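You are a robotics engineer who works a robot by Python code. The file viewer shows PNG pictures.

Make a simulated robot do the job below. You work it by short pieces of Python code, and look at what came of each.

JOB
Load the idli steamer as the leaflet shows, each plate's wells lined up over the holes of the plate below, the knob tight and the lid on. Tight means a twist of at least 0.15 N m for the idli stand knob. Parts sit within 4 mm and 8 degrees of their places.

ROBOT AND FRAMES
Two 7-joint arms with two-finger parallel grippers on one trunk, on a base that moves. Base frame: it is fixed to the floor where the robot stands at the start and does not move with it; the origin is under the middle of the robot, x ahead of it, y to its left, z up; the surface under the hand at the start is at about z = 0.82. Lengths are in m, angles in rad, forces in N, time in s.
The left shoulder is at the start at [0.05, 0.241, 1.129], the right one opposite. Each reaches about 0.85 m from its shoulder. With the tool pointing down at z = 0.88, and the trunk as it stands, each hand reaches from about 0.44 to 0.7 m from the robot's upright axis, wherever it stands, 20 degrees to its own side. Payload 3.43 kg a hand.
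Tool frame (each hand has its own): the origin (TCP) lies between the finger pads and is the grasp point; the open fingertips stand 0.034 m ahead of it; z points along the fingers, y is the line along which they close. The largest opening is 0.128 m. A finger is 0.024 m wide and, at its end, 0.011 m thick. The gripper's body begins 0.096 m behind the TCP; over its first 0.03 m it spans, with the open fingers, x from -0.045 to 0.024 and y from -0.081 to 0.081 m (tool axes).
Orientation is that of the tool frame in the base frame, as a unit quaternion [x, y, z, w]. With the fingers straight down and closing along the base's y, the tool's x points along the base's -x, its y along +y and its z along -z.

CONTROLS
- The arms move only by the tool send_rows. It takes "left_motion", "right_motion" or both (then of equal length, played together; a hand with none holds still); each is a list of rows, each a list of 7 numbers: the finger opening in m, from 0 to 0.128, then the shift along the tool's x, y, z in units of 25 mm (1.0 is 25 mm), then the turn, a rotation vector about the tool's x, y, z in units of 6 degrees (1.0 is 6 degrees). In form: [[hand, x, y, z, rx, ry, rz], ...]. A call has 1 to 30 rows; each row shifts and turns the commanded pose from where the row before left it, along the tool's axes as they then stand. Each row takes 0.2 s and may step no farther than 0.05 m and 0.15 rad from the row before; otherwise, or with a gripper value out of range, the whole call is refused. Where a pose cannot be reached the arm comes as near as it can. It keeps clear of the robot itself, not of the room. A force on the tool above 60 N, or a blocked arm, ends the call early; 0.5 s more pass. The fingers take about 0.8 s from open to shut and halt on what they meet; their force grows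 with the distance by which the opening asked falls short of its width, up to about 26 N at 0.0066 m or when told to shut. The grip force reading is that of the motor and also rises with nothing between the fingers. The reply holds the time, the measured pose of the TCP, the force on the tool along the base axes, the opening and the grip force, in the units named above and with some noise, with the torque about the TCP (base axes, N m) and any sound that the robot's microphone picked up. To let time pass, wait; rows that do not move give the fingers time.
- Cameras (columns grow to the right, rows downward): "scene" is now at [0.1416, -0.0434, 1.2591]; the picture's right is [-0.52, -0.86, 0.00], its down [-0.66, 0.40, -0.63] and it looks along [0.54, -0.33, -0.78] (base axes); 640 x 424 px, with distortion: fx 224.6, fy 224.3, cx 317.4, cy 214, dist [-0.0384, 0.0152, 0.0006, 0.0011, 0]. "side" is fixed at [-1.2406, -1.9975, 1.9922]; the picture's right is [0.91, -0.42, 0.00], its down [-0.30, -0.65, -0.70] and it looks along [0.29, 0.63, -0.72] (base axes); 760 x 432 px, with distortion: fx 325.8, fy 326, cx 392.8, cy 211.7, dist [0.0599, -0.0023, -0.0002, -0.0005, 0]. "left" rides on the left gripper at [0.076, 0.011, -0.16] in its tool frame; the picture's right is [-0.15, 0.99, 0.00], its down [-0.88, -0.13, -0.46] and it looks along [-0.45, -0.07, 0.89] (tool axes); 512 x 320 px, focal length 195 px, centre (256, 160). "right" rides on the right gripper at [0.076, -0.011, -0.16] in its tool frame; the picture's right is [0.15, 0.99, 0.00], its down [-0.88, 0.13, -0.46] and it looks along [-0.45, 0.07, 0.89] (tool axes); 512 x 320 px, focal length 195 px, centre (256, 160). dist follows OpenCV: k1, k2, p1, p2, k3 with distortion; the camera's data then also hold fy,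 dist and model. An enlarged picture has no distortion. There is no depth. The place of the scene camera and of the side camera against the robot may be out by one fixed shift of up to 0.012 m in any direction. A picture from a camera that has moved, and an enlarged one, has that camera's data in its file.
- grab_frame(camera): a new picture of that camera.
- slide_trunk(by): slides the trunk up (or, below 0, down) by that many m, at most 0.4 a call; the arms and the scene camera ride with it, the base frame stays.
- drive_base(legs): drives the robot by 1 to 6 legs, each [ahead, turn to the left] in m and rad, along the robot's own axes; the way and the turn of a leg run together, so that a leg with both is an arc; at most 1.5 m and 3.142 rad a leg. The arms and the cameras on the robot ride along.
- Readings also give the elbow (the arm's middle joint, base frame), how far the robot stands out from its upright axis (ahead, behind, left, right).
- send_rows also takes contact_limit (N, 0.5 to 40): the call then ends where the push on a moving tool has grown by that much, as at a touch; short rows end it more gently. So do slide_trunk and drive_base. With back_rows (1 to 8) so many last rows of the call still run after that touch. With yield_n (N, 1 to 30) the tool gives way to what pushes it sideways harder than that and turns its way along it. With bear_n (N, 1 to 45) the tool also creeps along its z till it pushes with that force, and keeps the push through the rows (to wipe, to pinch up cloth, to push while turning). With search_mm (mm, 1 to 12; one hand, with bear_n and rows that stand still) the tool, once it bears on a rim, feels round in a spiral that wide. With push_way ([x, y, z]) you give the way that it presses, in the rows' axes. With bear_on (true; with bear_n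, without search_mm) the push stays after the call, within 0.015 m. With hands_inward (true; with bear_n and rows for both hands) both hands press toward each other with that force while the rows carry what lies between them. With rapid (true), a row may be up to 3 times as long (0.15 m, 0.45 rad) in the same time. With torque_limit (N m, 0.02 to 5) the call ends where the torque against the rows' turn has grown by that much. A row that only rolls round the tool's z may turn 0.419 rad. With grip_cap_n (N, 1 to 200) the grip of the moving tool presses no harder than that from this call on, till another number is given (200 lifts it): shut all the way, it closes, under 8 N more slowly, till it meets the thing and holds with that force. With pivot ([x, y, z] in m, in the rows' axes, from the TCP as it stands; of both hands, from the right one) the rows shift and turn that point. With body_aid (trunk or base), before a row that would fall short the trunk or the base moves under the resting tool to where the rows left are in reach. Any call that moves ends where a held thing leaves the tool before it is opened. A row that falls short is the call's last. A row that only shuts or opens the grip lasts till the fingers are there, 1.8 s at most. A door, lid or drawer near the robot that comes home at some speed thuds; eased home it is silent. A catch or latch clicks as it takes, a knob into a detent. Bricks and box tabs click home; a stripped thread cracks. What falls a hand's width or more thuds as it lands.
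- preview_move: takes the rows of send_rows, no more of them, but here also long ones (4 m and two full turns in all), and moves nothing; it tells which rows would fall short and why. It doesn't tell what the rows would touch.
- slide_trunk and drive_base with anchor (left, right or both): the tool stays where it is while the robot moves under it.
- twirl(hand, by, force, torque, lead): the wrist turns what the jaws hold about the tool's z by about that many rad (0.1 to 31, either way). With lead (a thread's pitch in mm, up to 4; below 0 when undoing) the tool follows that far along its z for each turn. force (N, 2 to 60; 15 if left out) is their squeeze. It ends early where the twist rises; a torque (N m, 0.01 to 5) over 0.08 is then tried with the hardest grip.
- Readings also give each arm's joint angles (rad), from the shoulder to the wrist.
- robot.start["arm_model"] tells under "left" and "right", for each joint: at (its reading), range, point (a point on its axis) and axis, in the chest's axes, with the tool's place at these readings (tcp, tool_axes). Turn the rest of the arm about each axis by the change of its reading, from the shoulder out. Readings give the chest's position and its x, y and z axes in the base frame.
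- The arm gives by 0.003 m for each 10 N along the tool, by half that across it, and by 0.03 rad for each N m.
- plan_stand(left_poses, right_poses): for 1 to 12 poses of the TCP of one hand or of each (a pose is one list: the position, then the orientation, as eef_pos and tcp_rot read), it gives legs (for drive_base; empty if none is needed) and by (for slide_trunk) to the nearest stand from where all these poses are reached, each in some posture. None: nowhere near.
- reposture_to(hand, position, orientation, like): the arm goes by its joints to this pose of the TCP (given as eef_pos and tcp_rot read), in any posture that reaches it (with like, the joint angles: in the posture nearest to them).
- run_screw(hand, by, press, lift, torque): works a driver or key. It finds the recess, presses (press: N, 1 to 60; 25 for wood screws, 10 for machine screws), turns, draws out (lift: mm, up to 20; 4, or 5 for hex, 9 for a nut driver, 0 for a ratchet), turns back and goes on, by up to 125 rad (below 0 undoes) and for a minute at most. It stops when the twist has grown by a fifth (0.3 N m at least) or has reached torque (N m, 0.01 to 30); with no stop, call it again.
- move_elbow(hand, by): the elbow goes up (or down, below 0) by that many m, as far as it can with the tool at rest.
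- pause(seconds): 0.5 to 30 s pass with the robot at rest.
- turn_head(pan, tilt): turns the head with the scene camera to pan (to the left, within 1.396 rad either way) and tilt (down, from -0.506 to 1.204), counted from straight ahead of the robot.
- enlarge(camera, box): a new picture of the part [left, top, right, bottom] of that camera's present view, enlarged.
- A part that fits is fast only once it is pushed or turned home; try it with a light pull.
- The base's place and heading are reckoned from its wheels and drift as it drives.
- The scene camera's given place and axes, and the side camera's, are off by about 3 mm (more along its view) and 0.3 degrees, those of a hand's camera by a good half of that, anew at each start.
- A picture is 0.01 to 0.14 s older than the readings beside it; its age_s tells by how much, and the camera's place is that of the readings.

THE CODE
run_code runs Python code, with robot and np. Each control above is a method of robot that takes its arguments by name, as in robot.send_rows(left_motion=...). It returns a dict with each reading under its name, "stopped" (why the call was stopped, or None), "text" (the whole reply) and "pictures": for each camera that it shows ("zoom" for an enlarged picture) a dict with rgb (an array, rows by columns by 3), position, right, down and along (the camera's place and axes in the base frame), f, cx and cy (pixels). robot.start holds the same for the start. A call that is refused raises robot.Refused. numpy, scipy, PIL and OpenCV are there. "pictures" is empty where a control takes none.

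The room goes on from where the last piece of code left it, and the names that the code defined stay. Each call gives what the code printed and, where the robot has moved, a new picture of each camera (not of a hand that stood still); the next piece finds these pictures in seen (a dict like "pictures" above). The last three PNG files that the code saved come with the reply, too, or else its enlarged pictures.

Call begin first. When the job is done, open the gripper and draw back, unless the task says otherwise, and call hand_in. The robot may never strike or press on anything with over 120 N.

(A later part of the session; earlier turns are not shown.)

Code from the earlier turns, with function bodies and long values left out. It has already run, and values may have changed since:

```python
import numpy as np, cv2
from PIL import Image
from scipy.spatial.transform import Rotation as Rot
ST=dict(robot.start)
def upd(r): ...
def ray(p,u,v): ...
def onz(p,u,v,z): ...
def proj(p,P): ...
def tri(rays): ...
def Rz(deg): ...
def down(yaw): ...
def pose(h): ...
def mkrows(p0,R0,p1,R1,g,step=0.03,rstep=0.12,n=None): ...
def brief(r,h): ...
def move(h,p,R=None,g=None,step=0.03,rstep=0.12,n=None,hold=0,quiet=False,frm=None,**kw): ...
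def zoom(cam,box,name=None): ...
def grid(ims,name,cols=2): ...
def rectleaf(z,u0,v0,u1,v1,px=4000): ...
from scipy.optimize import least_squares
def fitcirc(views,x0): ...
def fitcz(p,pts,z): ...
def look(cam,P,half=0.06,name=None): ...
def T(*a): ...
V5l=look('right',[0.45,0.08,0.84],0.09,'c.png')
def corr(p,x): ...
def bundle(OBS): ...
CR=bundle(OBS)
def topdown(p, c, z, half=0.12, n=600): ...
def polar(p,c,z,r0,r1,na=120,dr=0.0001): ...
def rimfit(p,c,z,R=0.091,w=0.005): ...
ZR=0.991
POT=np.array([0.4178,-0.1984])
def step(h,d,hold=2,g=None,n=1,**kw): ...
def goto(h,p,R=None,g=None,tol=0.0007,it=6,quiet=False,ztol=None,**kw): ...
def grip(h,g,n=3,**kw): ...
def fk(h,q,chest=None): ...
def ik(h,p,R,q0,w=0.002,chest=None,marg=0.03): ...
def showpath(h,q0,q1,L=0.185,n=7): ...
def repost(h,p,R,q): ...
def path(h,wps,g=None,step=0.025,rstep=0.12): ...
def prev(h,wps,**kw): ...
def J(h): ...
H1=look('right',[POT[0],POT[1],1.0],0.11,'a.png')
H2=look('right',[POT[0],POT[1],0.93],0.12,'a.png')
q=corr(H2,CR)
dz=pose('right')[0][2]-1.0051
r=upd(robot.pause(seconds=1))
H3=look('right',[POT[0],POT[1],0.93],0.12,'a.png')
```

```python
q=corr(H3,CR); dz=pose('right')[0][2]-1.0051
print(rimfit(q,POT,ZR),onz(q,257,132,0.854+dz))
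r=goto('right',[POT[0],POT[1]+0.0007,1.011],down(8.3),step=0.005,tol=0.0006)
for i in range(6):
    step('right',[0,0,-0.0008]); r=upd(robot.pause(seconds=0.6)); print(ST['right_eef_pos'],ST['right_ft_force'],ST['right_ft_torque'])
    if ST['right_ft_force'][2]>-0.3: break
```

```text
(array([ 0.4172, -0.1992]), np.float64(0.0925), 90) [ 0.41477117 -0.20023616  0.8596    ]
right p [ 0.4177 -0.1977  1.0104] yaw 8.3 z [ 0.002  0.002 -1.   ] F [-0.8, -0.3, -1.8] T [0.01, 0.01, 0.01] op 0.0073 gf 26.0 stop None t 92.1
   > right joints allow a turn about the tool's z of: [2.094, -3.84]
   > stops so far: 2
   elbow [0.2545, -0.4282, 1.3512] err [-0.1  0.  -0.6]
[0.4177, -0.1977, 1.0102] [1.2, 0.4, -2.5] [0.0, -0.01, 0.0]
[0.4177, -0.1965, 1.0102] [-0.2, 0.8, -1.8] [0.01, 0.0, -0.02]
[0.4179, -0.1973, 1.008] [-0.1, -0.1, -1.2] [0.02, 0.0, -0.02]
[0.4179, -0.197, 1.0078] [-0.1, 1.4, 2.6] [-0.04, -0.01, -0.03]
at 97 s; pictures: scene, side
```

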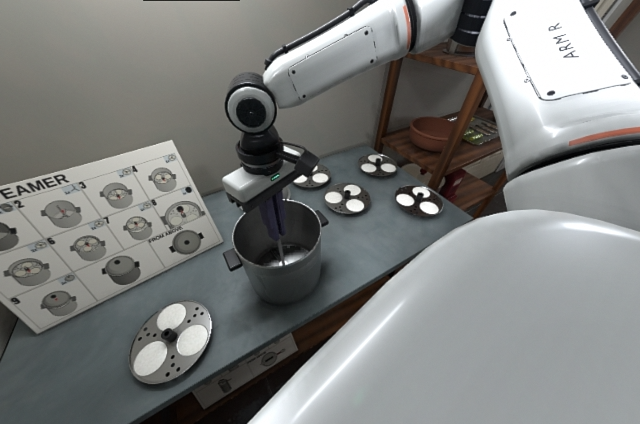

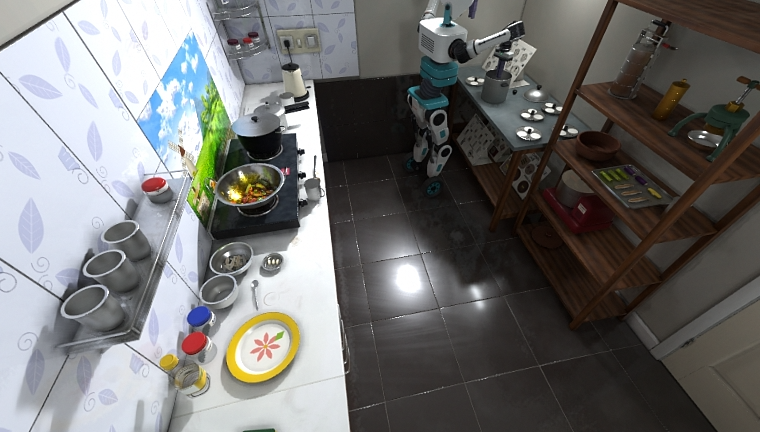

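```python
grip('right',0.02,3); grip('right',0.07,3)
K0=look('right',[POT[0],POT[1],1.0],0.045)
r=move('right',[POT[0],POT[1],1.10],down(8.3),step=0.015,hold=3,g=0.07)
grip('right',0.128,3)
K1=look('right',[POT[0],POT[1],0.99],0.115); K1r=look('right',[POT[0],POT[1],0.95],0.04)
J('right')
grid([K0,K1,K1r],'a.png',3)
```

```text
right p [ 0.4177 -0.1973  1.0079] yaw 8.3 z [-0.     0.002 -1.   ] F [-0.1, 0.5, -0.3] T [0.02, 0.03, -0.03] op 0.0204 gf 0.2 stop None t 98.9
   > right joints allow a turn about the tool's z of: [2.094, -3.84]
   > stops so far: 2
right p [ 0.4177 -0.1973  1.0079] yaw 8.3 z [-0.     0.002 -1.   ] F [0.2, 0.0, 0.8] T [-0.02, 0.0, 0.02] op 0.0695 gf 0.1 stop None t 100.3
   > right joints allow a turn about the tool's z of: [2.094, -3.84]
   > stops so far: 2
right p [ 0.4167 -0.1991  1.0995] yaw 8.1 z [ 0.002  0.002 -1.   ] F [-0.8, 0.4, 0.2] T [-0.04, 0.03, -0.01] op 0.0695 gf 0.1 stop None t 102.4
   > right joints allow a turn about the tool's z of: [2.269, -3.84]
   > stops so far: 2
right p [ 0.4167 -0.1991  1.0994] yaw 8.5 z [ 0.002  0.002 -1.   ] F [0.8, -0.1, -0.9] T [-0.02, 0.02, -0.06] op 0.1279 gf 0.1 stop None t 103.8
   > right joints allow a turn about the tool's z of: [2.269, -3.84]
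   > stops so far: 2
   q [-0.756, 2.436, 0.948, 1.895, 2.129, -1.374, 0.792] elbow [0.2293, -0.4304, 1.3832] chest [0.0006, -0.0001, 1.2116]
at 104 s; pictures: scene, right, side, a.png
```

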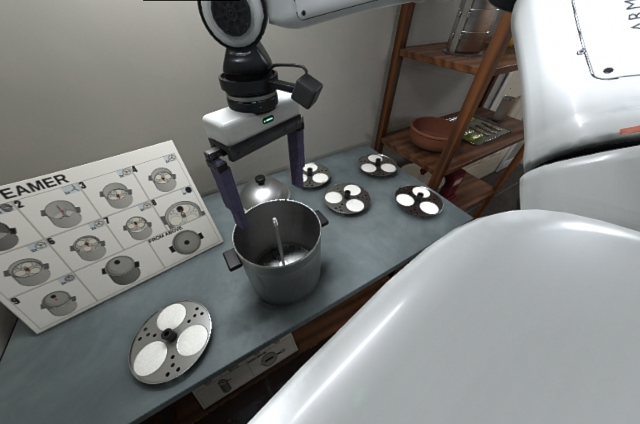

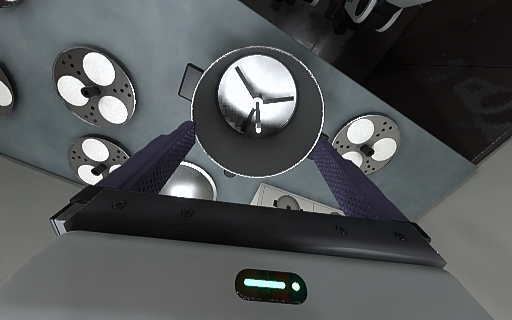

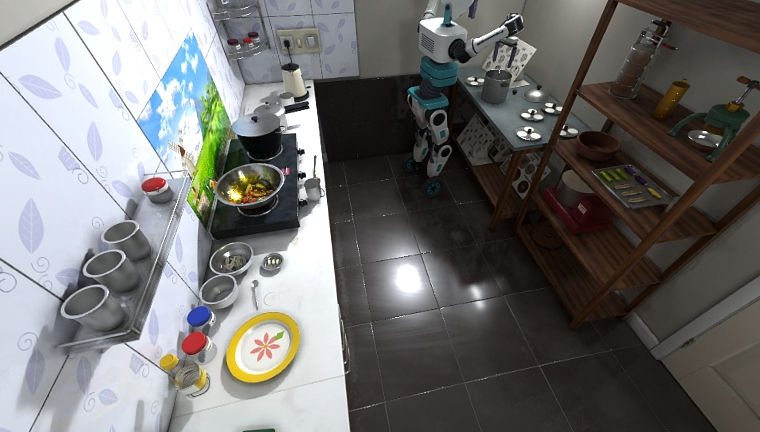

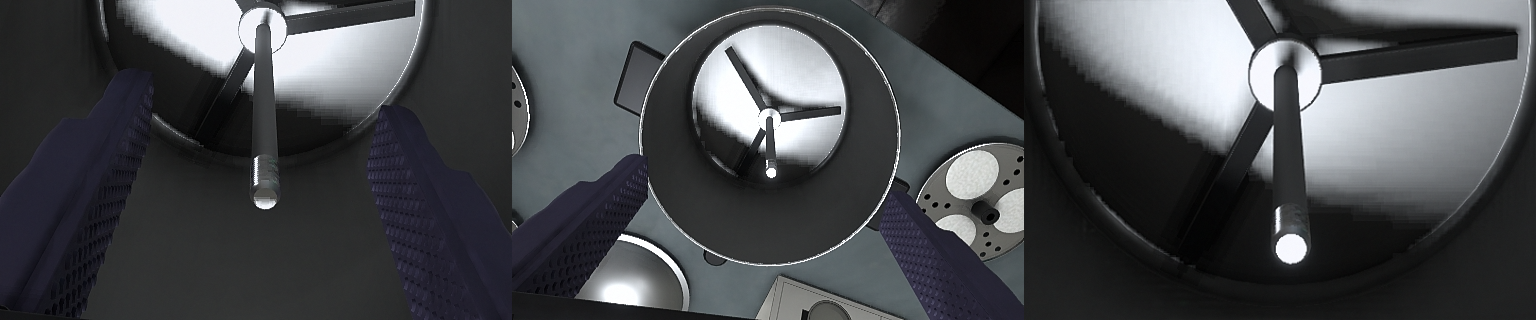

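```python
ZR=0.993;ZROD=1.0255
q=corr(K1r,CR);print(rimfit(corr(K1,CR),POT,ZR),onz(q,267,248,ZROD),onz(q,261,75,0.857),onz(corr(K0,CR),265,198,ZROD))
a=onz(q,492,45,0.828)-onz(q,261,75,0.857);print(np.degrees(np.arctan2(a[1],a[0])))
r=move('right',[0.40,-0.30,1.17],down(0),g=0.06);J('right')
r=move('right',[0.38,-0.44,1.15],down(0),hold=2);J('right')
q0=np.array(ST['right_joint angles'])
tp=np.array([0.40,-0.44,1.13])
q1,e=ik('right',tp,down(0),np.array([1.9,1.2,-1.6,1.7,1.8,-1.85,0.4]),w=0.01);print(q1.round(2),e);showpath('right',q0,q1,L=0.034)
```

```text
(array([ 0.4155, -0.1998]), np.float64(0.0908), 113) [ 0.41652558 -0.19840617  1.0255    ] [ 0.41572809 -0.19895509  0.857     ] [ 0.41740488 -0.19759253  1.0255    ]
109.92296613783559
right p [ 0.4    -0.3015  1.1709] yaw -0.1 z [-0.004  0.002 -1.   ] F [0.6, 0.9, -0.7] T [-0.01, 0.0, -0.01] op 0.0597 gf 0.1 stop None t 105.3
   > right joints allow a turn about the tool's z of: [2.443, -3.84]
   > stops so far: 2
   q [-0.553, 2.201, 0.901, 1.822, 2.145, -1.655, 0.709] elbow [0.1628, -0.4822, 1.3709] chest [0.0006, -0.0001, 1.2117]
right p [ 0.3793 -0.4353  1.1485] yaw 0.0 z [ 0.002 -0.004 -1.   ] F [-0.3, 0.5, -0.4] T [0.01, 0.01, 0.03] op 0.0597 gf 0.1 stop None t 106.8
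   > right joints allow a turn about the tool's z of: [2.618, -3.316]
   > stops so far: 2
   q [-0.45, 1.869, 0.803, 1.761, 1.904, -1.834, 0.414] elbow [0.1082, -0.534, 1.2995] chest [-0.0004, -0.0006, 1.2121]
[ 1.98  1.31 -1.57  1.71  1.74 -1.95  0.43] 6.126635438794929e-05
   [ 0.379 -0.436  1.149] [ 0. -0. -1.] [ 0.38  -0.436  1.115] elb [ 0.11 -0.53  1.3 ]
   [ 0.354 -0.478  1.143] [ 0.02  0.03 -1.  ] [ 0.355 -0.477  1.109] elb [ 0.07 -0.54  1.28]
   [ 0.342 -0.494  1.123] [ 0.03  0.1  -0.99] [ 0.343 -0.49   1.089] elb [ 0.06 -0.55  1.25]
   [ 0.347 -0.486  1.103] [ 0.02  0.16 -0.99] [ 0.347 -0.481  1.07 ] elb [ 0.06 -0.55  1.22]
   [ 0.364 -0.466  1.095] [ 0.01  0.18 -0.98] [ 0.364 -0.46   1.062] elb [ 0.09 -0.55  1.21]
   [ 0.385 -0.446  1.104] [-0.01  0.13 -0.99] [ 0.385 -0.442  1.07 ] elb [ 0.12 -0.54  1.22]
   [ 0.4  -0.44  1.13] [-0.  0. -1.] [ 0.4   -0.44   1.096] elb [ 0.14 -0.54  1.25]
at 107 s; pictures: scene, right, side
```

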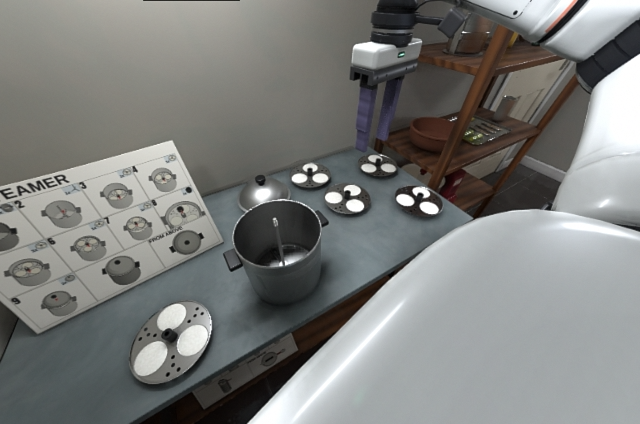

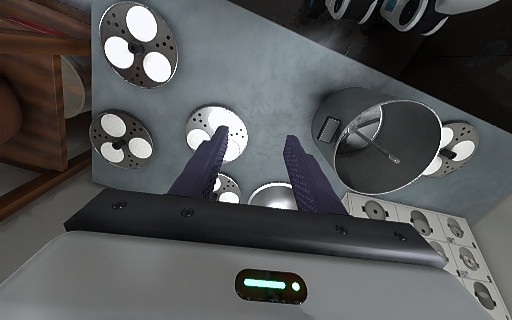

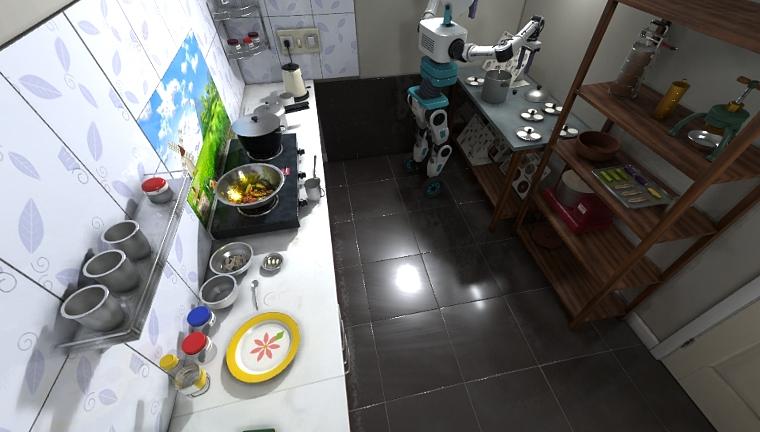

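```python
try: r=repost('right',tp,down(0),q1)
except robot.Refused as ex: print(ex)
A1=look('right',[0.497,-0.537,0.84],0.1)
r=move('right',[0.50,-0.50,1.03],down(0),g=0.128,hold=3);J('right')
A2=look('right',[0.497,-0.537,0.84],0.1)
A3=look('scene',[0.497,-0.537,0.84],0.07)
grid([A1,A2,A3],'a.png',2)
```

```text
right p [ 0.4003 -0.4394  1.1304] yaw 0.1 z [ 0.006 -0.002 -1.   ] F [-0.1, -0.3, 1.1] T [0.0, 0.03, 0.01] op 0.0597 gf 0.0 stop None t 112.1
   > stops so far: 2
[1.929, 1.316, -1.497, 1.71, 1.726, -1.969, 0.428] [0.1402, -0.5363, 1.2457]
right p [ 0.4991 -0.5011  1.0284] yaw 0.0 z [-0.004  0.004 -1.   ] F [0.3, -1.6, 0.2] T [-0.02, 0.02, 0.0] op 0.128 gf 0.1 stop None t 113.9
   > right joints allow a turn about the tool's z of: [2.793, -2.967]
   > stops so far: 2
   q [1.756, 1.119, -1.66, 1.22, 1.623, -1.676, 0.101] elbow [0.1994, -0.5116, 1.2349] chest [0.0004, -0.0004, 1.2065]
at 114 s; pictures: scene, right, side, a.png
```

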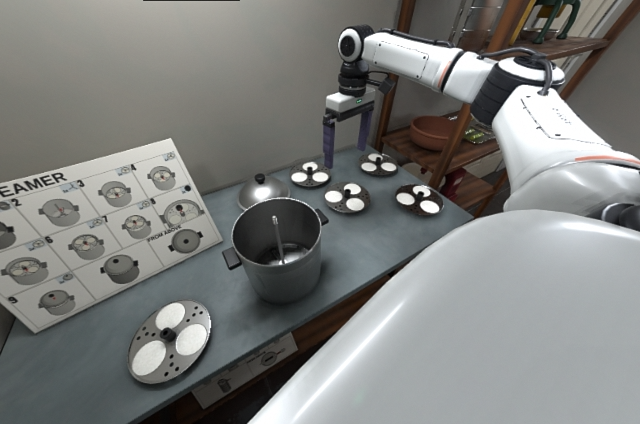

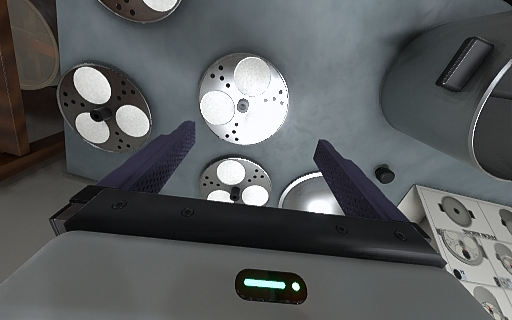

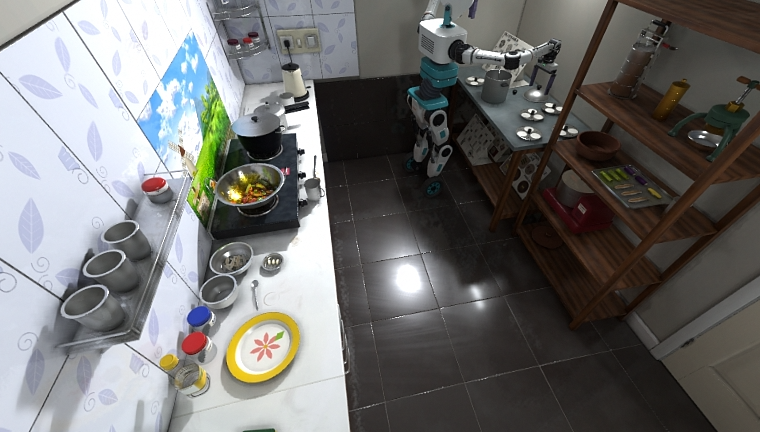

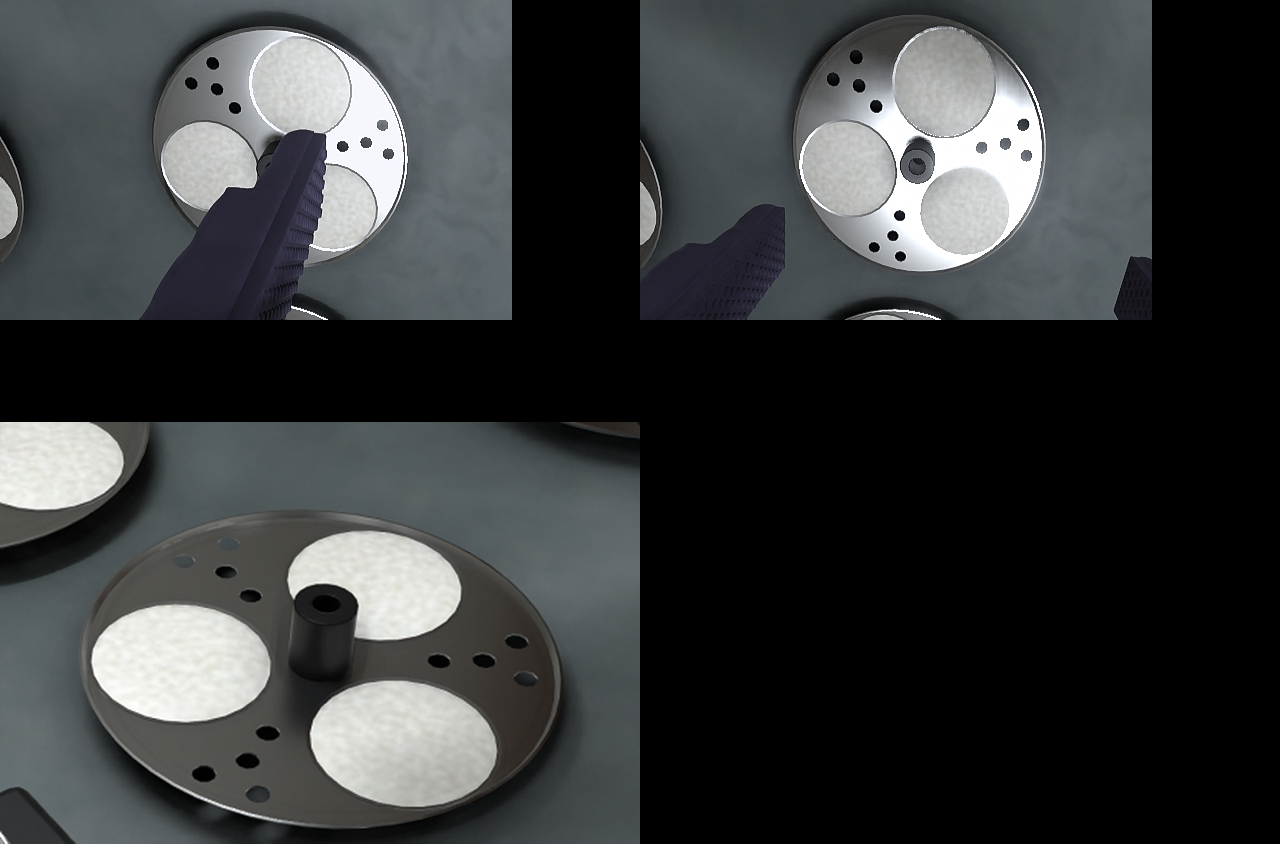

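```python
a1,a2=corr(A1,CR),corr(A2,CR)
h1=[(235,108),(217,89),(212,63),(191,83),(342,146),(366,143),(382,125),(388,154)]
h2=[(236,106),(219,86),(216,57),(193,79),(342,148),(365,143),(383,124),(386,156),(260,216),(253,236),(234,247),(260,256)]
Hs=np.array([tri([ray(a1,*u),ray(a2,*v)])[0] for u,v in zip(h1,h2)]);print(Hs[:,2].round(4))
for zp in (0.83,):
    Pp=np.array([onz(a2,*u,zp) for u in h2]);c=Pp.mean(0);print(c)
    print(np.linalg.norm(Pp-c,axis=1).round(4),np.degrees(np.arctan2((Pp-c)[:,1],(Pp-c)[:,0])).round(1))
o,d=ray(a2,278,166); t=np.dot(c[:2]-o[:2],d[:2])/np.dot(d[:2],d[:2]); print('sleeve top',o+t*d)
print(fitcz(a2,[(154,135),(275,15),(405,160),(290,271),(190,225),(365,55)],0.834))
# scene view: sleeve height
b=onz(A3,322,242,0.83);o,d=ray(A3,326,182);t=np.dot(b[:2]-o[:2],d[:2])/np.dot(d[:2],d[:2]);print(b,o+t*d)
dd=np.dot(b-A3['position'],A3['along']);print('dia',64*dd/A3['f'],'bore',29*dd/A3['f'])
S=look('right',[c[0],c[1],0.855],0.03,'a.png')
```

```text
[0.8312 0.8296 0.8312 0.8302 0.8335 0.8339 0.8342 0.8324]
[ 0.49674276 -0.52470812  0.83      ]
[0.0406 0.0555 0.0688 0.0689 0.0407 0.0556 0.0688 0.0686 0.0407 0.0558
 0.0687 0.0686] [-132.7 -132.5 -140.6 -124.6  107.   107.8  115.7   99.2  -12.1  -12.3
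  -20.6   -4.8]
sleeve top [ 0.49683641 -0.52411038  0.85343663]
(array([ 0.4946, -0.5238]), np.float64(0.0784))
[ 0.49299842 -0.53555033  0.83      ] [ 0.49392475 -0.53484936  0.85589843]
dia 0.0214572321090986 bore 0.009722808299435302
at 114 s; pictures: a.png
```

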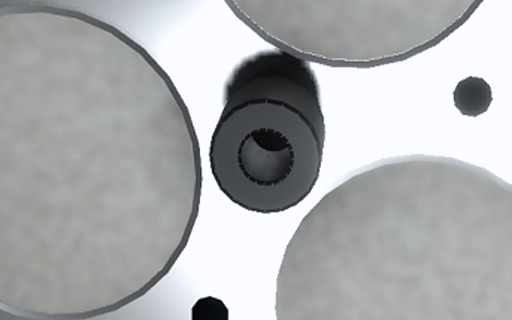

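```python
from scipy.ndimage import gaussian_filter
from scipy.signal import fftconvolve
HM=[]
for k in range(3):
    for rr_,aa_ in ((0.0405,0),(0.0554,0),(0.0684,8),(0.0684,-8)):
        a=np.radians(120*k+aa_);HM.append([rr_*np.cos(a),rr_*np.sin(a),0])
HM=np.array(HM)
def planeimg(p,c,R,half,res):
    n=int(round(2*half/res))|1; g=(np.arange(n)-(n-1)/2)*res
    A,B=np.meshgrid(g,g); P=np.array(c)+R.apply(np.stack([A.ravel(),B.ravel(),0*A.ravel()],1))
    uv=proj(p,P).reshape(n,n,2).astype(np.float32)
    H_,W_=p['rgb'].shape[:2]
    ok=(uv[...,0]>1)&(uv[...,0]<W_-2)&(uv[...,1]>1)&(uv[...,1]<H_-2)
    return cv2.remap(p['rgb'],uv[...,0],uv[...,1],cv2.INTER_CUBIC,borderMode=cv2.BORDER_REPLICATE),g,ok
def findcirc(p,c,R,rad,search,res=0.00015,sig=0.0003):
    im,g,ok=planeimg(p,c,R,rad+search+0.001,res)
    if ok.mean()<0.8: return None,0
    G=np.sqrt(im.astype(float).mean(2)+8); gy=gaussian_filter(G,sig/res,order=(1,0));gx=gaussian_filter(G,sig/res,order=(0,1))
    m=np.hypot(gx,gy); s=np.percentile(m,85)+0.01; w=1/np.sqrt(m*m+s*s); gx*=w;gy*=w
    k=int(rad/res+6);yy,xx=np.mgrid[-k:k+1,-k:k+1];rr=np.hypot(xx,yy)+1e-6;ring=np.exp(-0.5*((rr-rad/res)/1.5)**2);ring/=ring.sum()
    ux,uy=xx/rr,yy/rr
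    cc=lambda a,b:fftconvolve(a,b[::-1,::-1],'same')
    sc=cc(gx*gx-gy*gy,ring*(ux*ux-uy*uy))+cc(2*gx*gy,ring*2*ux*uy)
    A,B=np.meshgrid(g,g);sc[np.hypot(A,B)>search]=-1
    i,j=np.unravel_index(sc.argmax(),sc.shape)
    return np.array(c)+R.apply([g[j],g[i],0]),sc[i,j]
def fitplate(ps,c,yaw,free=False,search=0.004,R0=None,verbose=True,hr=0.0036):
    if isinstance(ps,dict): ps=[ps]
    c=np.array(c,float);R=Rz(yaw) if R0 is None else R0
    for it,se in enumerate((search,0.002)):
        obs=[]
        for p in ps:
            for m in HM:
                X,s=findcirc(p,c+R.apply(m),R,hr,se,res=0.0002)
                if X is not None and s>0.42: obs.append((p,m,ray(p,*proj(p,[X])[0])))
        if len(obs)<3: print('too few holes',len(obs)); return None
        def unp(x):
            if free is True: return c+x[:3],Rot.from_rotvec(x[3:6])*R
            if free=='z': return c+x[:3],Rot.from_rotvec([0,0,x[5]])*R
            return c+[x[0],x[1],0],Rot.from_rotvec([0,0,x[5]])*R
        def res(x):
            c2,R2=unp(x); return np.r_[np.concatenate([np.cross(c2+R2.apply(m)-o,d) for p,m,(o,d) in obs]),1e-4*x]
        f=least_squares(res,np.zeros(6),loss='cauchy',f_scale=0.0003,x_scale=[.001]*3+[.02]*3); c,R=unp(f.x)
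        e=np.linalg.norm(f.fun[:-6].reshape(-1,3),axis=1)
    x=R.apply([1,0,0]);yaw=np.degrees(np.arctan2(x[1],x[0]))
    if verbose: print('plate c',c.round(4),'holes yaw %.1f'%yaw,'n',R.apply([0,0,1]).round(3),'inl',(e<0.0006).sum(),'/',len(e),'med %.2f mm'%(np.median(e)*1000))
    return c,R,yaw
def overlay(p,c,R,sc=2):
    im=cv2.resize(p['rgb'],None,fx=sc,fy=sc,interpolation=cv2.INTER_CUBIC)
    for uv in proj(p,np.array(c)+R.apply(np.r_[HM,[[0,0,0.0245]]])): cv2.circle(im,tuple(int(round((a+0.5)*sc-0.5)) for a in uv),2,(255,0,0),-1)
    return im
f=fitplate(a2,[0.4967,-0.5247,0.831],-12.4)
fitplate(a2,[0.4967,-0.5247,0.831],-12.4,free=True)
fitplate(a1,[0.4967,-0.5247,0.831],-12.4,free=True)
fitplate([a1,a2],[0.4967,-0.5247,0.831],-12.4,free=True)
fitplate(corr(V5l,CR),[0.449,0.078,0.831],25,free=True,search=0.006)
Image.fromarray(overlay(a2,f[0],f[1])).save('a.png')
```

```text
plate c [ 0.4964 -0.5249  0.831 ] holes yaw -12.6 n [0. 0. 1.] inl 12 / 12 med 0.21 mm
plate c [ 0.4962 -0.5249  0.8317] holes yaw -12.6 n [ 0.001 -0.005  1.   ] inl 12 / 12 med 0.04 mm
plate c [ 0.4959 -0.5259  0.8312] holes yaw -12.6 n [-0.014  0.004  1.   ] inl 8 / 8 med 0.07 mm
plate c [ 0.4958 -0.5254  0.832 ] holes yaw -12.0 n [-0.016 -0.033  0.999] inl 14 / 20 med 0.39 mm
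plate c [0.4505 0.0794 0.8313] holes yaw 26.0 n [0.003 0.002 1.   ] inl 3 / 3 med 0.00 mm
at 114 s; pictures: a.png
```

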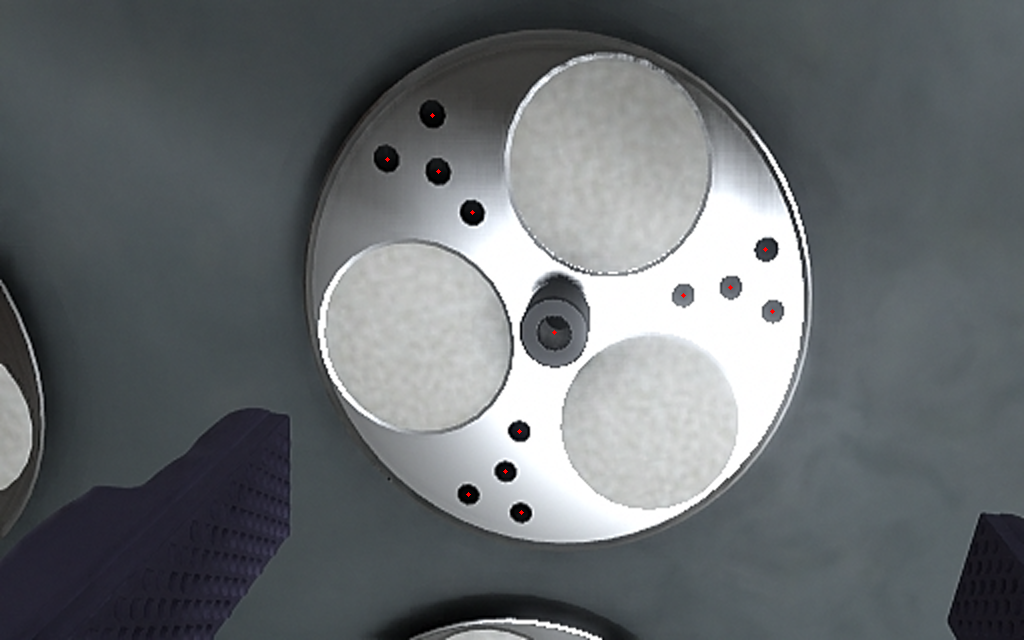

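```python
r=move('right',[0.50,-0.40,1.12],down(0))
def rodview(p,yaw):
    r=move('right',p,down(yaw),hold=3,rstep=0.14);J('right')
    a=corr(look('right',[POT[0],POT[1],ZR],0.12),CR); b=corr(look('right',[POT[0],POT[1],ZROD],0.025),CR)
    c=rimfit(a,POT,ZR)
    X,s=findcirc(b,[POT[0],POT[1],ZROD],Rot.identity(),0.0029,0.005,res=0.0001,sig=0.00015)
    print('rim',c,'rod',X.round(4),round(s,2),'diff',((X[:2]-c[0])*1000).round(1),'cam',a['position'].round(3))
    im=b['rgb'].copy();cv2.circle(im,tuple(int(round(v)) for v in proj(b,[X])[0]),2,(255,0,0),-1)
    return a,b,im,X
RV=[rodview([0.485,-0.187,1.12],0),rodview([0.417,-0.198,1.10],-60),rodview([0.417,-0.198,1.10],40)]
grid([v[0] for v in RV]+[v[2] for v in RV],'a.png',3)
```

```text
right p [ 0.4987 -0.3971  1.1213] yaw -0.1 z [-0.002  0.    -1.   ] F [0.1, -0.1, -0.5] T [0.0, -0.01, 0.01] op 0.128 gf 0.2 stop None t 115.5
   > right joints allow a turn about the tool's z of: [2.618, -3.316]
   > stops so far: 2
right p [ 0.4861 -0.1871  1.1169] yaw -0.1 z [ 0.  0. -1.] F [-0.1, -0.3, 1.0] T [0.01, 0.01, -0.02] op 0.128 gf 0.1 stop None t 117.9
   > right joints allow a turn about the tool's z of: [2.094, -3.84]
   > stops so far: 2
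   q [1.881, 0.649, -1.557, 1.56, 1.82, -1.773, 0.941] elbow [0.2952, -0.4126, 1.2854] chest [0.0002, -0.0, 1.2079]
rim (array([ 0.4163, -0.1992]), np.float64(0.0911), 88) rod [ 0.4182 -0.1987  1.0255] 0.3 diff [1.9 0.5] cam [ 0.411 -0.199  1.277]
right p [ 0.4176 -0.1992  1.1024] yaw -59.8 z [ 0.002 -0.004 -1.   ] F [-0.2, 0.3, 0.3] T [0.0, 0.03, -0.01] op 0.128 gf 0.1 stop None t 120.1
   > right joints allow a turn about the tool's z of: [0.873, -5.061]
   > stops so far: 2
   q [1.948, 0.813, -1.614, 1.883, 1.885, -1.71, 2.128] elbow [0.2626, -0.4538, 1.2888] chest [0.0011, -0.0009, 1.208]
rim (array([ 0.415 , -0.2002]), np.float64(0.0909), 114) rod [ 0.4164 -0.1989  1.0255] 0.89 diff [1.4 1.3] cam [ 0.369 -0.143  1.261]
right p [ 0.4149 -0.1979  1.0989] yaw 40.0 z [-0.001  0.002 -1.   ] F [-0.1, 0.3, 1.1] T [0.05, 0.01, 0.01] op 0.128 gf 0.1 stop None t 123.4
   > right joints allow a turn about the tool's z of: [2.618, -3.316]
   > stops so far: 2
   q [1.848, 0.808, -1.494, 1.885, 1.847, -1.773, 0.415] elbow [0.2685, -0.4538, 1.2692] chest [-0.0011, -0.0002, 1.2057]
rim (array([ 0.4172, -0.1991]), np.float64(0.0909), 113) rod [ 0.4181 -0.1977  1.0255] 0.89 diff [0.9 1.4] cam [ 0.367 -0.256  1.258]
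at 123 s; pictures: scene, right, side, a.png
```

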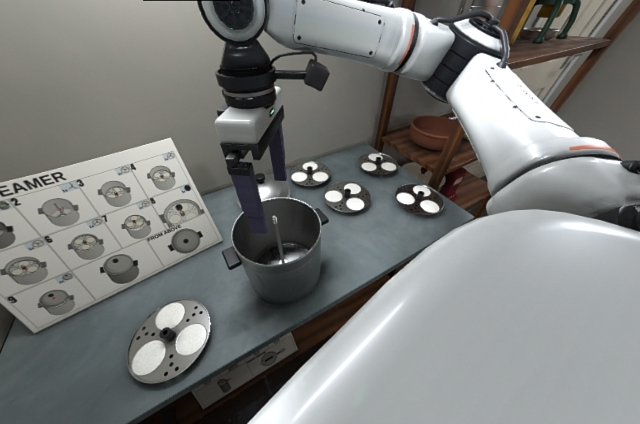

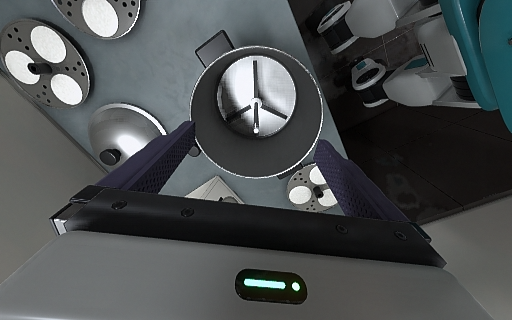

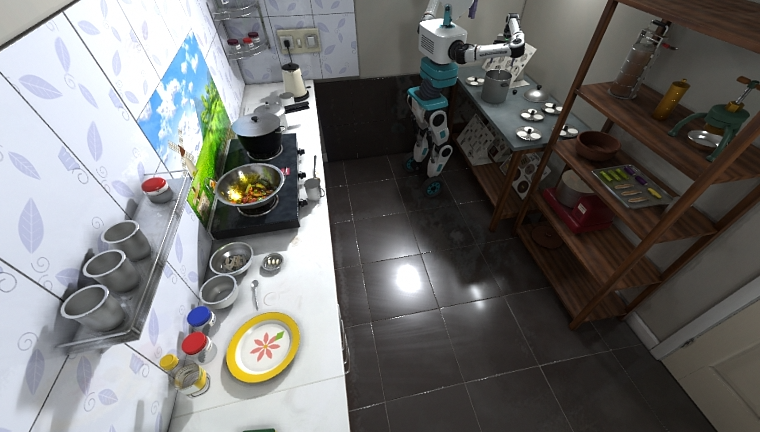

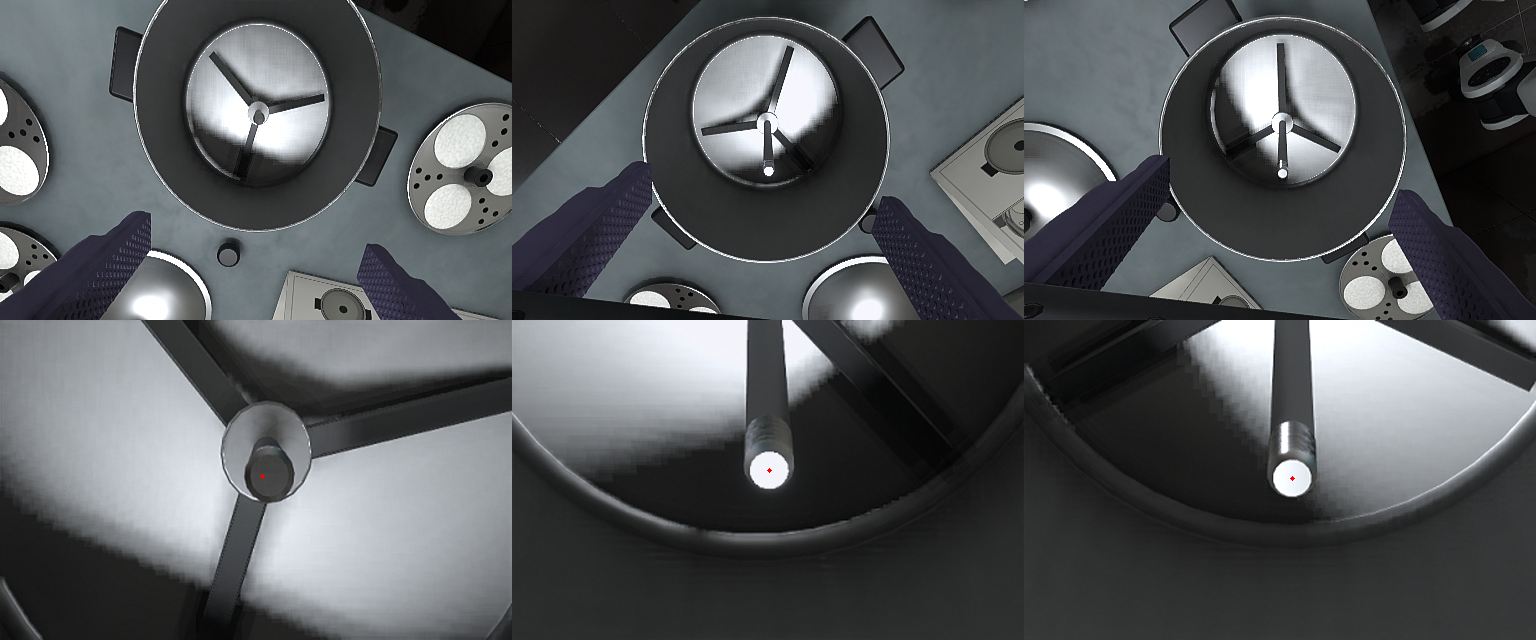

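```python
RIM=np.array([0.4163,-0.1993]);DROD=np.array([0.0012,0.00135]);RR=0.0909
r=move('right',[0.47,-0.40,1.10],down(0),g=0.04)
PL=np.array([0.4962,-0.5249,0.8315])
prev('right',[([PL[0],PL[1],0.97],down(-30)),([PL[0],PL[1],0.875],down(-30))])
r=move('right',[PL[0],PL[1],0.97],down(-30),g=0.0);J('right')
r=goto('right',[PL[0],PL[1],0.905],down(-30),step=0.015,tol=0.001);J('right')
f=fitplate(corr(look('right',PL,0.1,'a.png'),CR),PL,-12.6,free=True)
r=step('right',[0,0,-0.022],n=15,hold=0,contact_limit=3); brief(r,'right')
for i in range(6):
    step('right',[0,0,-0.0007]); r=upd(robot.pause(seconds=0.5)); print(ST['right_eef_pos'],ST['right_ft_force'])
    if ST['right_ft_force'][2]>1.5: break
r=step('right',[0,0,0.02],n=2)
```

```text
right p [ 0.4732 -0.4016  1.1009] yaw -0.1 z [-0.008  0.004 -1.   ] F [0.8, 0.6, -0.9] T [0.02, -0.01, 0.01] op 0.0394 gf 0.0 stop None t 125.3
   > right joints allow a turn about the tool's z of: [2.443, -3.316]
   > stops so far: 2
preview 8 every row is in reach
right p [ 0.4945 -0.5264  0.967 ] yaw -30.1 z [ 0.002  0.001 -1.   ] F [0.4, -0.6, 0.1] T [-0.05, -0.01, 0.03] op 0.0001 gf 20.7 stop None t 127.2
   > right joints allow a turn about the tool's z of: [2.443, -3.491]
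   > stops so far: 2
   q [1.595, 1.152, -1.62, 1.185, 1.59, -1.548, 0.557] elbow [0.1925, -0.5172, 1.2075] chest [-0.0005, -0.0002, 1.2072]
right p [ 0.4955 -0.5253  0.9054] yaw -30.0 z [ 0.004 -0.001 -1.   ] F [-0.4, 0.2, -0.5] T [-0.03, 0.0, -0.01] op 0.0001 gf 20.0 stop None t 131.4
   > right joints allow a turn about the tool's z of: [2.443, -3.491]
   > stops so far: 2
   elbow [0.2001, -0.5127, 1.1949] err [-0.7 -0.4  0.4]
   q [1.484, 1.134, -1.669, 1.171, 1.604, -1.389, 0.559] elbow [0.2001, -0.5127, 1.1949] chest [0.0009, 0.0, 1.208]
plate c [ 0.4957 -0.5249  0.8327] holes yaw -12.6 n [ 0.008 -0.001  1.   ] inl 8 / 8 med 0.09 mm
right p [ 0.4951 -0.5247  0.8937] yaw -30.0 z [ 0.002 -0.001 -1.   ] F [0.3, -0.5, 0.3] T [-0.02, -0.02, 0.01] op 0.0001 gf 20.3 stop stopped in row 9 (right hand): the force on the tool changed by as much as was asked; the commanded pose now lies on the row's line, as far along as the tool got t 133.8
   > right joints allow a turn about the tool's z of: [2.443, -3.491]
   > stops so far: 2
   > stopped in row 9 (right hand): the force on the tool changed by as much as was asked; the commanded pose now lies on the row's line, as far along as the tool got
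[0.4951, -0.5248, 0.8936] [0.1, -0.6, 2.7]
at 136 s; pictures: scene, right, side, a.png
```

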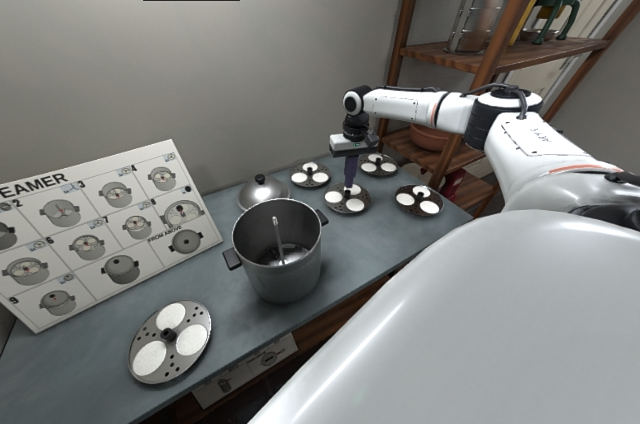

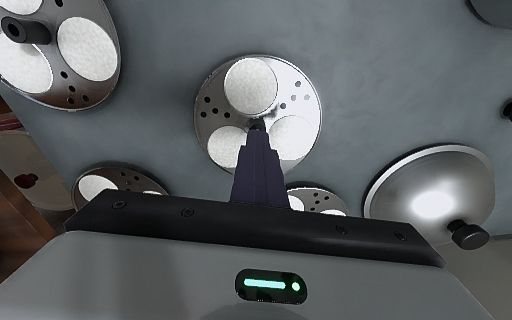

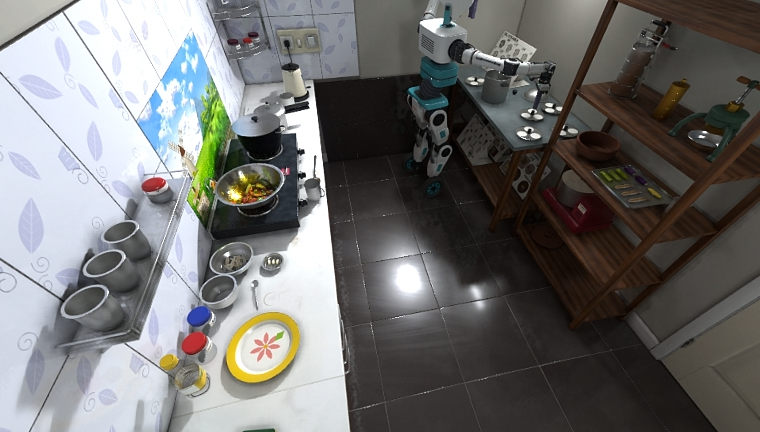

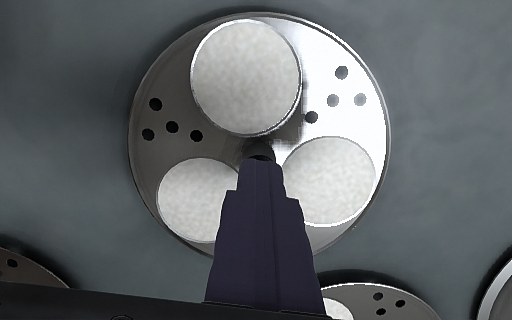

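```python
ZT=0.8936
def totool(h,P):
    p,R=pose(h); return R.inv().apply(np.array(P)-p)
def held(h,c,R):  # plate pose in tool frame
    p,Rt=pose(h); return Rt.inv().apply(c-p),Rt.inv()*R
def heldworld(h,H):
    p,Rt=pose(h); return p+Rt.apply(H[0]),Rt*H[1]
grip('right',0.042,3)
PL=np.array([0.4958,-0.5249,0.832])
r=goto('right',[PL[0],PL[1],ZT-0.012],down(-30),step=0.008,contact_limit=5)
z=corr(look('right',PL,0.095),CR); f=fitplate(z,PL,-12.6,free=True); print('in tool',totool('right',f[0]).round(4))
Image.fromarray(overlay(z,f[0],f[1])).save('a.png')
```

```text
right p [ 0.4963 -0.5242  0.9138] yaw -30.0 z [ 0.004 -0.001 -1.   ] F [0.6, -0.9, 1.0] T [0.01, 0.02, 0.0] op 0.0427 gf 0.1 stop None t 137.1
   > right joints allow a turn about the tool's z of: [2.443, -3.491]
   > stops so far: 2
right p [ 0.496  -0.525   0.8816] yaw -29.8 z [ 0.001  0.002 -1.   ] F [-0.2, 0.1, -0.2] T [-0.04, -0.02, 0.0] op 0.0427 gf 0.1 stop None t 140.1
   > right joints allow a turn about the tool's z of: [2.443, -3.491]
   > stops so far: 2
   elbow [0.2035, -0.5135, 1.1838] err [ 0.2 -0.1  0. ]
plate c [ 0.4962 -0.5259  0.833 ] holes yaw -12.7 n [ 0.002 -0.001  1.   ] inl 12 / 12 med 0.05 mm
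in tool [-0.0006 -0.0008  0.0486]
at 140 s; pictures: scene, right, side, a.png
```

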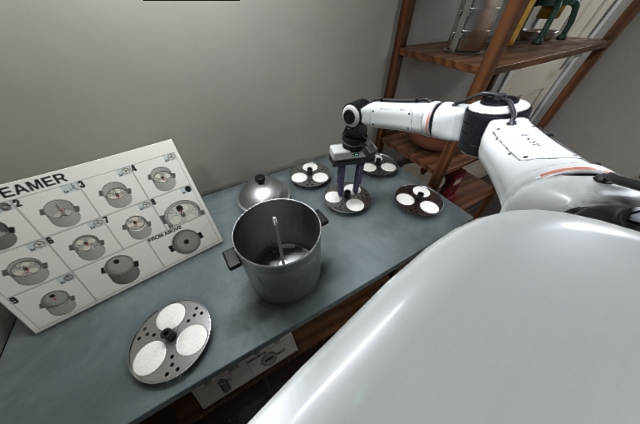

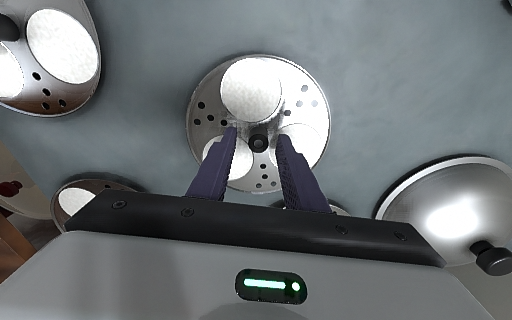

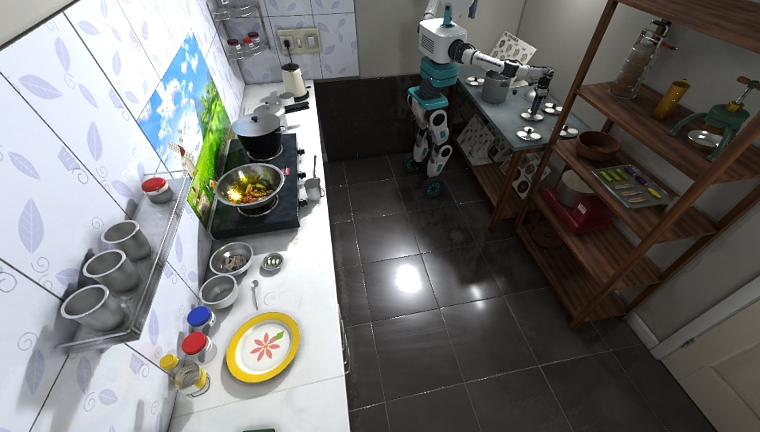

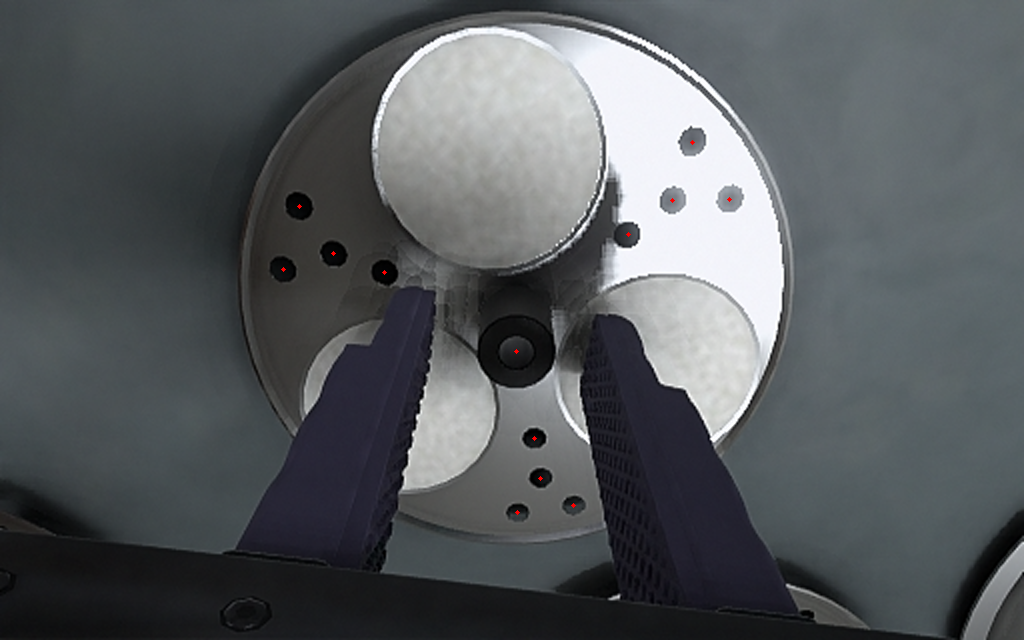

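```python
grip('right',0.028,2); grip('right',0.0,4)
r=move('right',pose('right')[0]+[0,0,0.025],step=0.006,hold=3)
r=upd(robot.pause(seconds=1));brief(r,'right')
z=corr(look('right',PL+[0,0,0.025],0.095),CR); f=fitplate(z,PL+[0,0,0.025],-12.6,free=True); HP=held('right',f[0],f[1]); print('in tool',HP[0].round(4),HP[1].apply([0,0,1]).round(3))
Image.fromarray(overlay(z,f[0],f[1])).save('a.png')
```

```text
right p [ 0.4962 -0.5257  0.8822] yaw -29.8 z [ 0.001  0.002 -1.   ] F [-0.4, 0.6, -0.1] T [-0.04, 0.0, -0.01] op 0.0284 gf 0.0 stop None t 140.9
   > right joints allow a turn about the tool's z of: [2.443, -3.491]
   > stops so far: 2
right p [ 0.4961 -0.5257  0.8822] yaw -29.8 z [ 0.  0. -1.] F [-1.6, 0.0, -0.4] T [-0.09, 0.05, -0.03] op 0.0193 gf 26.2 stop None t 142.3
   > right joints allow a turn about the tool's z of: [2.443, -3.491]
   > stops so far: 2
right p [ 0.494  -0.5245  0.9072] yaw -29.8 z [ 0.001  0.002 -1.   ] F [0.0, -0.8, -1.2] T [-0.02, 0.01, 0.01] op 0.0193 gf 26.4 stop None t 144.0
   > right joints allow a turn about the tool's z of: [2.443, -3.491]
   > stops so far: 2
right p [ 0.494  -0.5244  0.9071] yaw -29.8 z [ 0.001  0.002 -1.   ] F [-0.3, -0.5, -2.8] T [-0.03, -0.01, -0.02] op 0.0193 gf 25.9 stop None t 145.0
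   > stops so far: 2
plate c [ 0.4953 -0.5258  0.8575] holes yaw -8.5 n [ 0.01  -0.007  1.   ] inl 9 / 9 med 0.13 mm
in tool [-0.0018 -0.0006  0.0496] [-0.012  0.001 -1.   ]
at 145 s; pictures: scene, right, side, a.png
```

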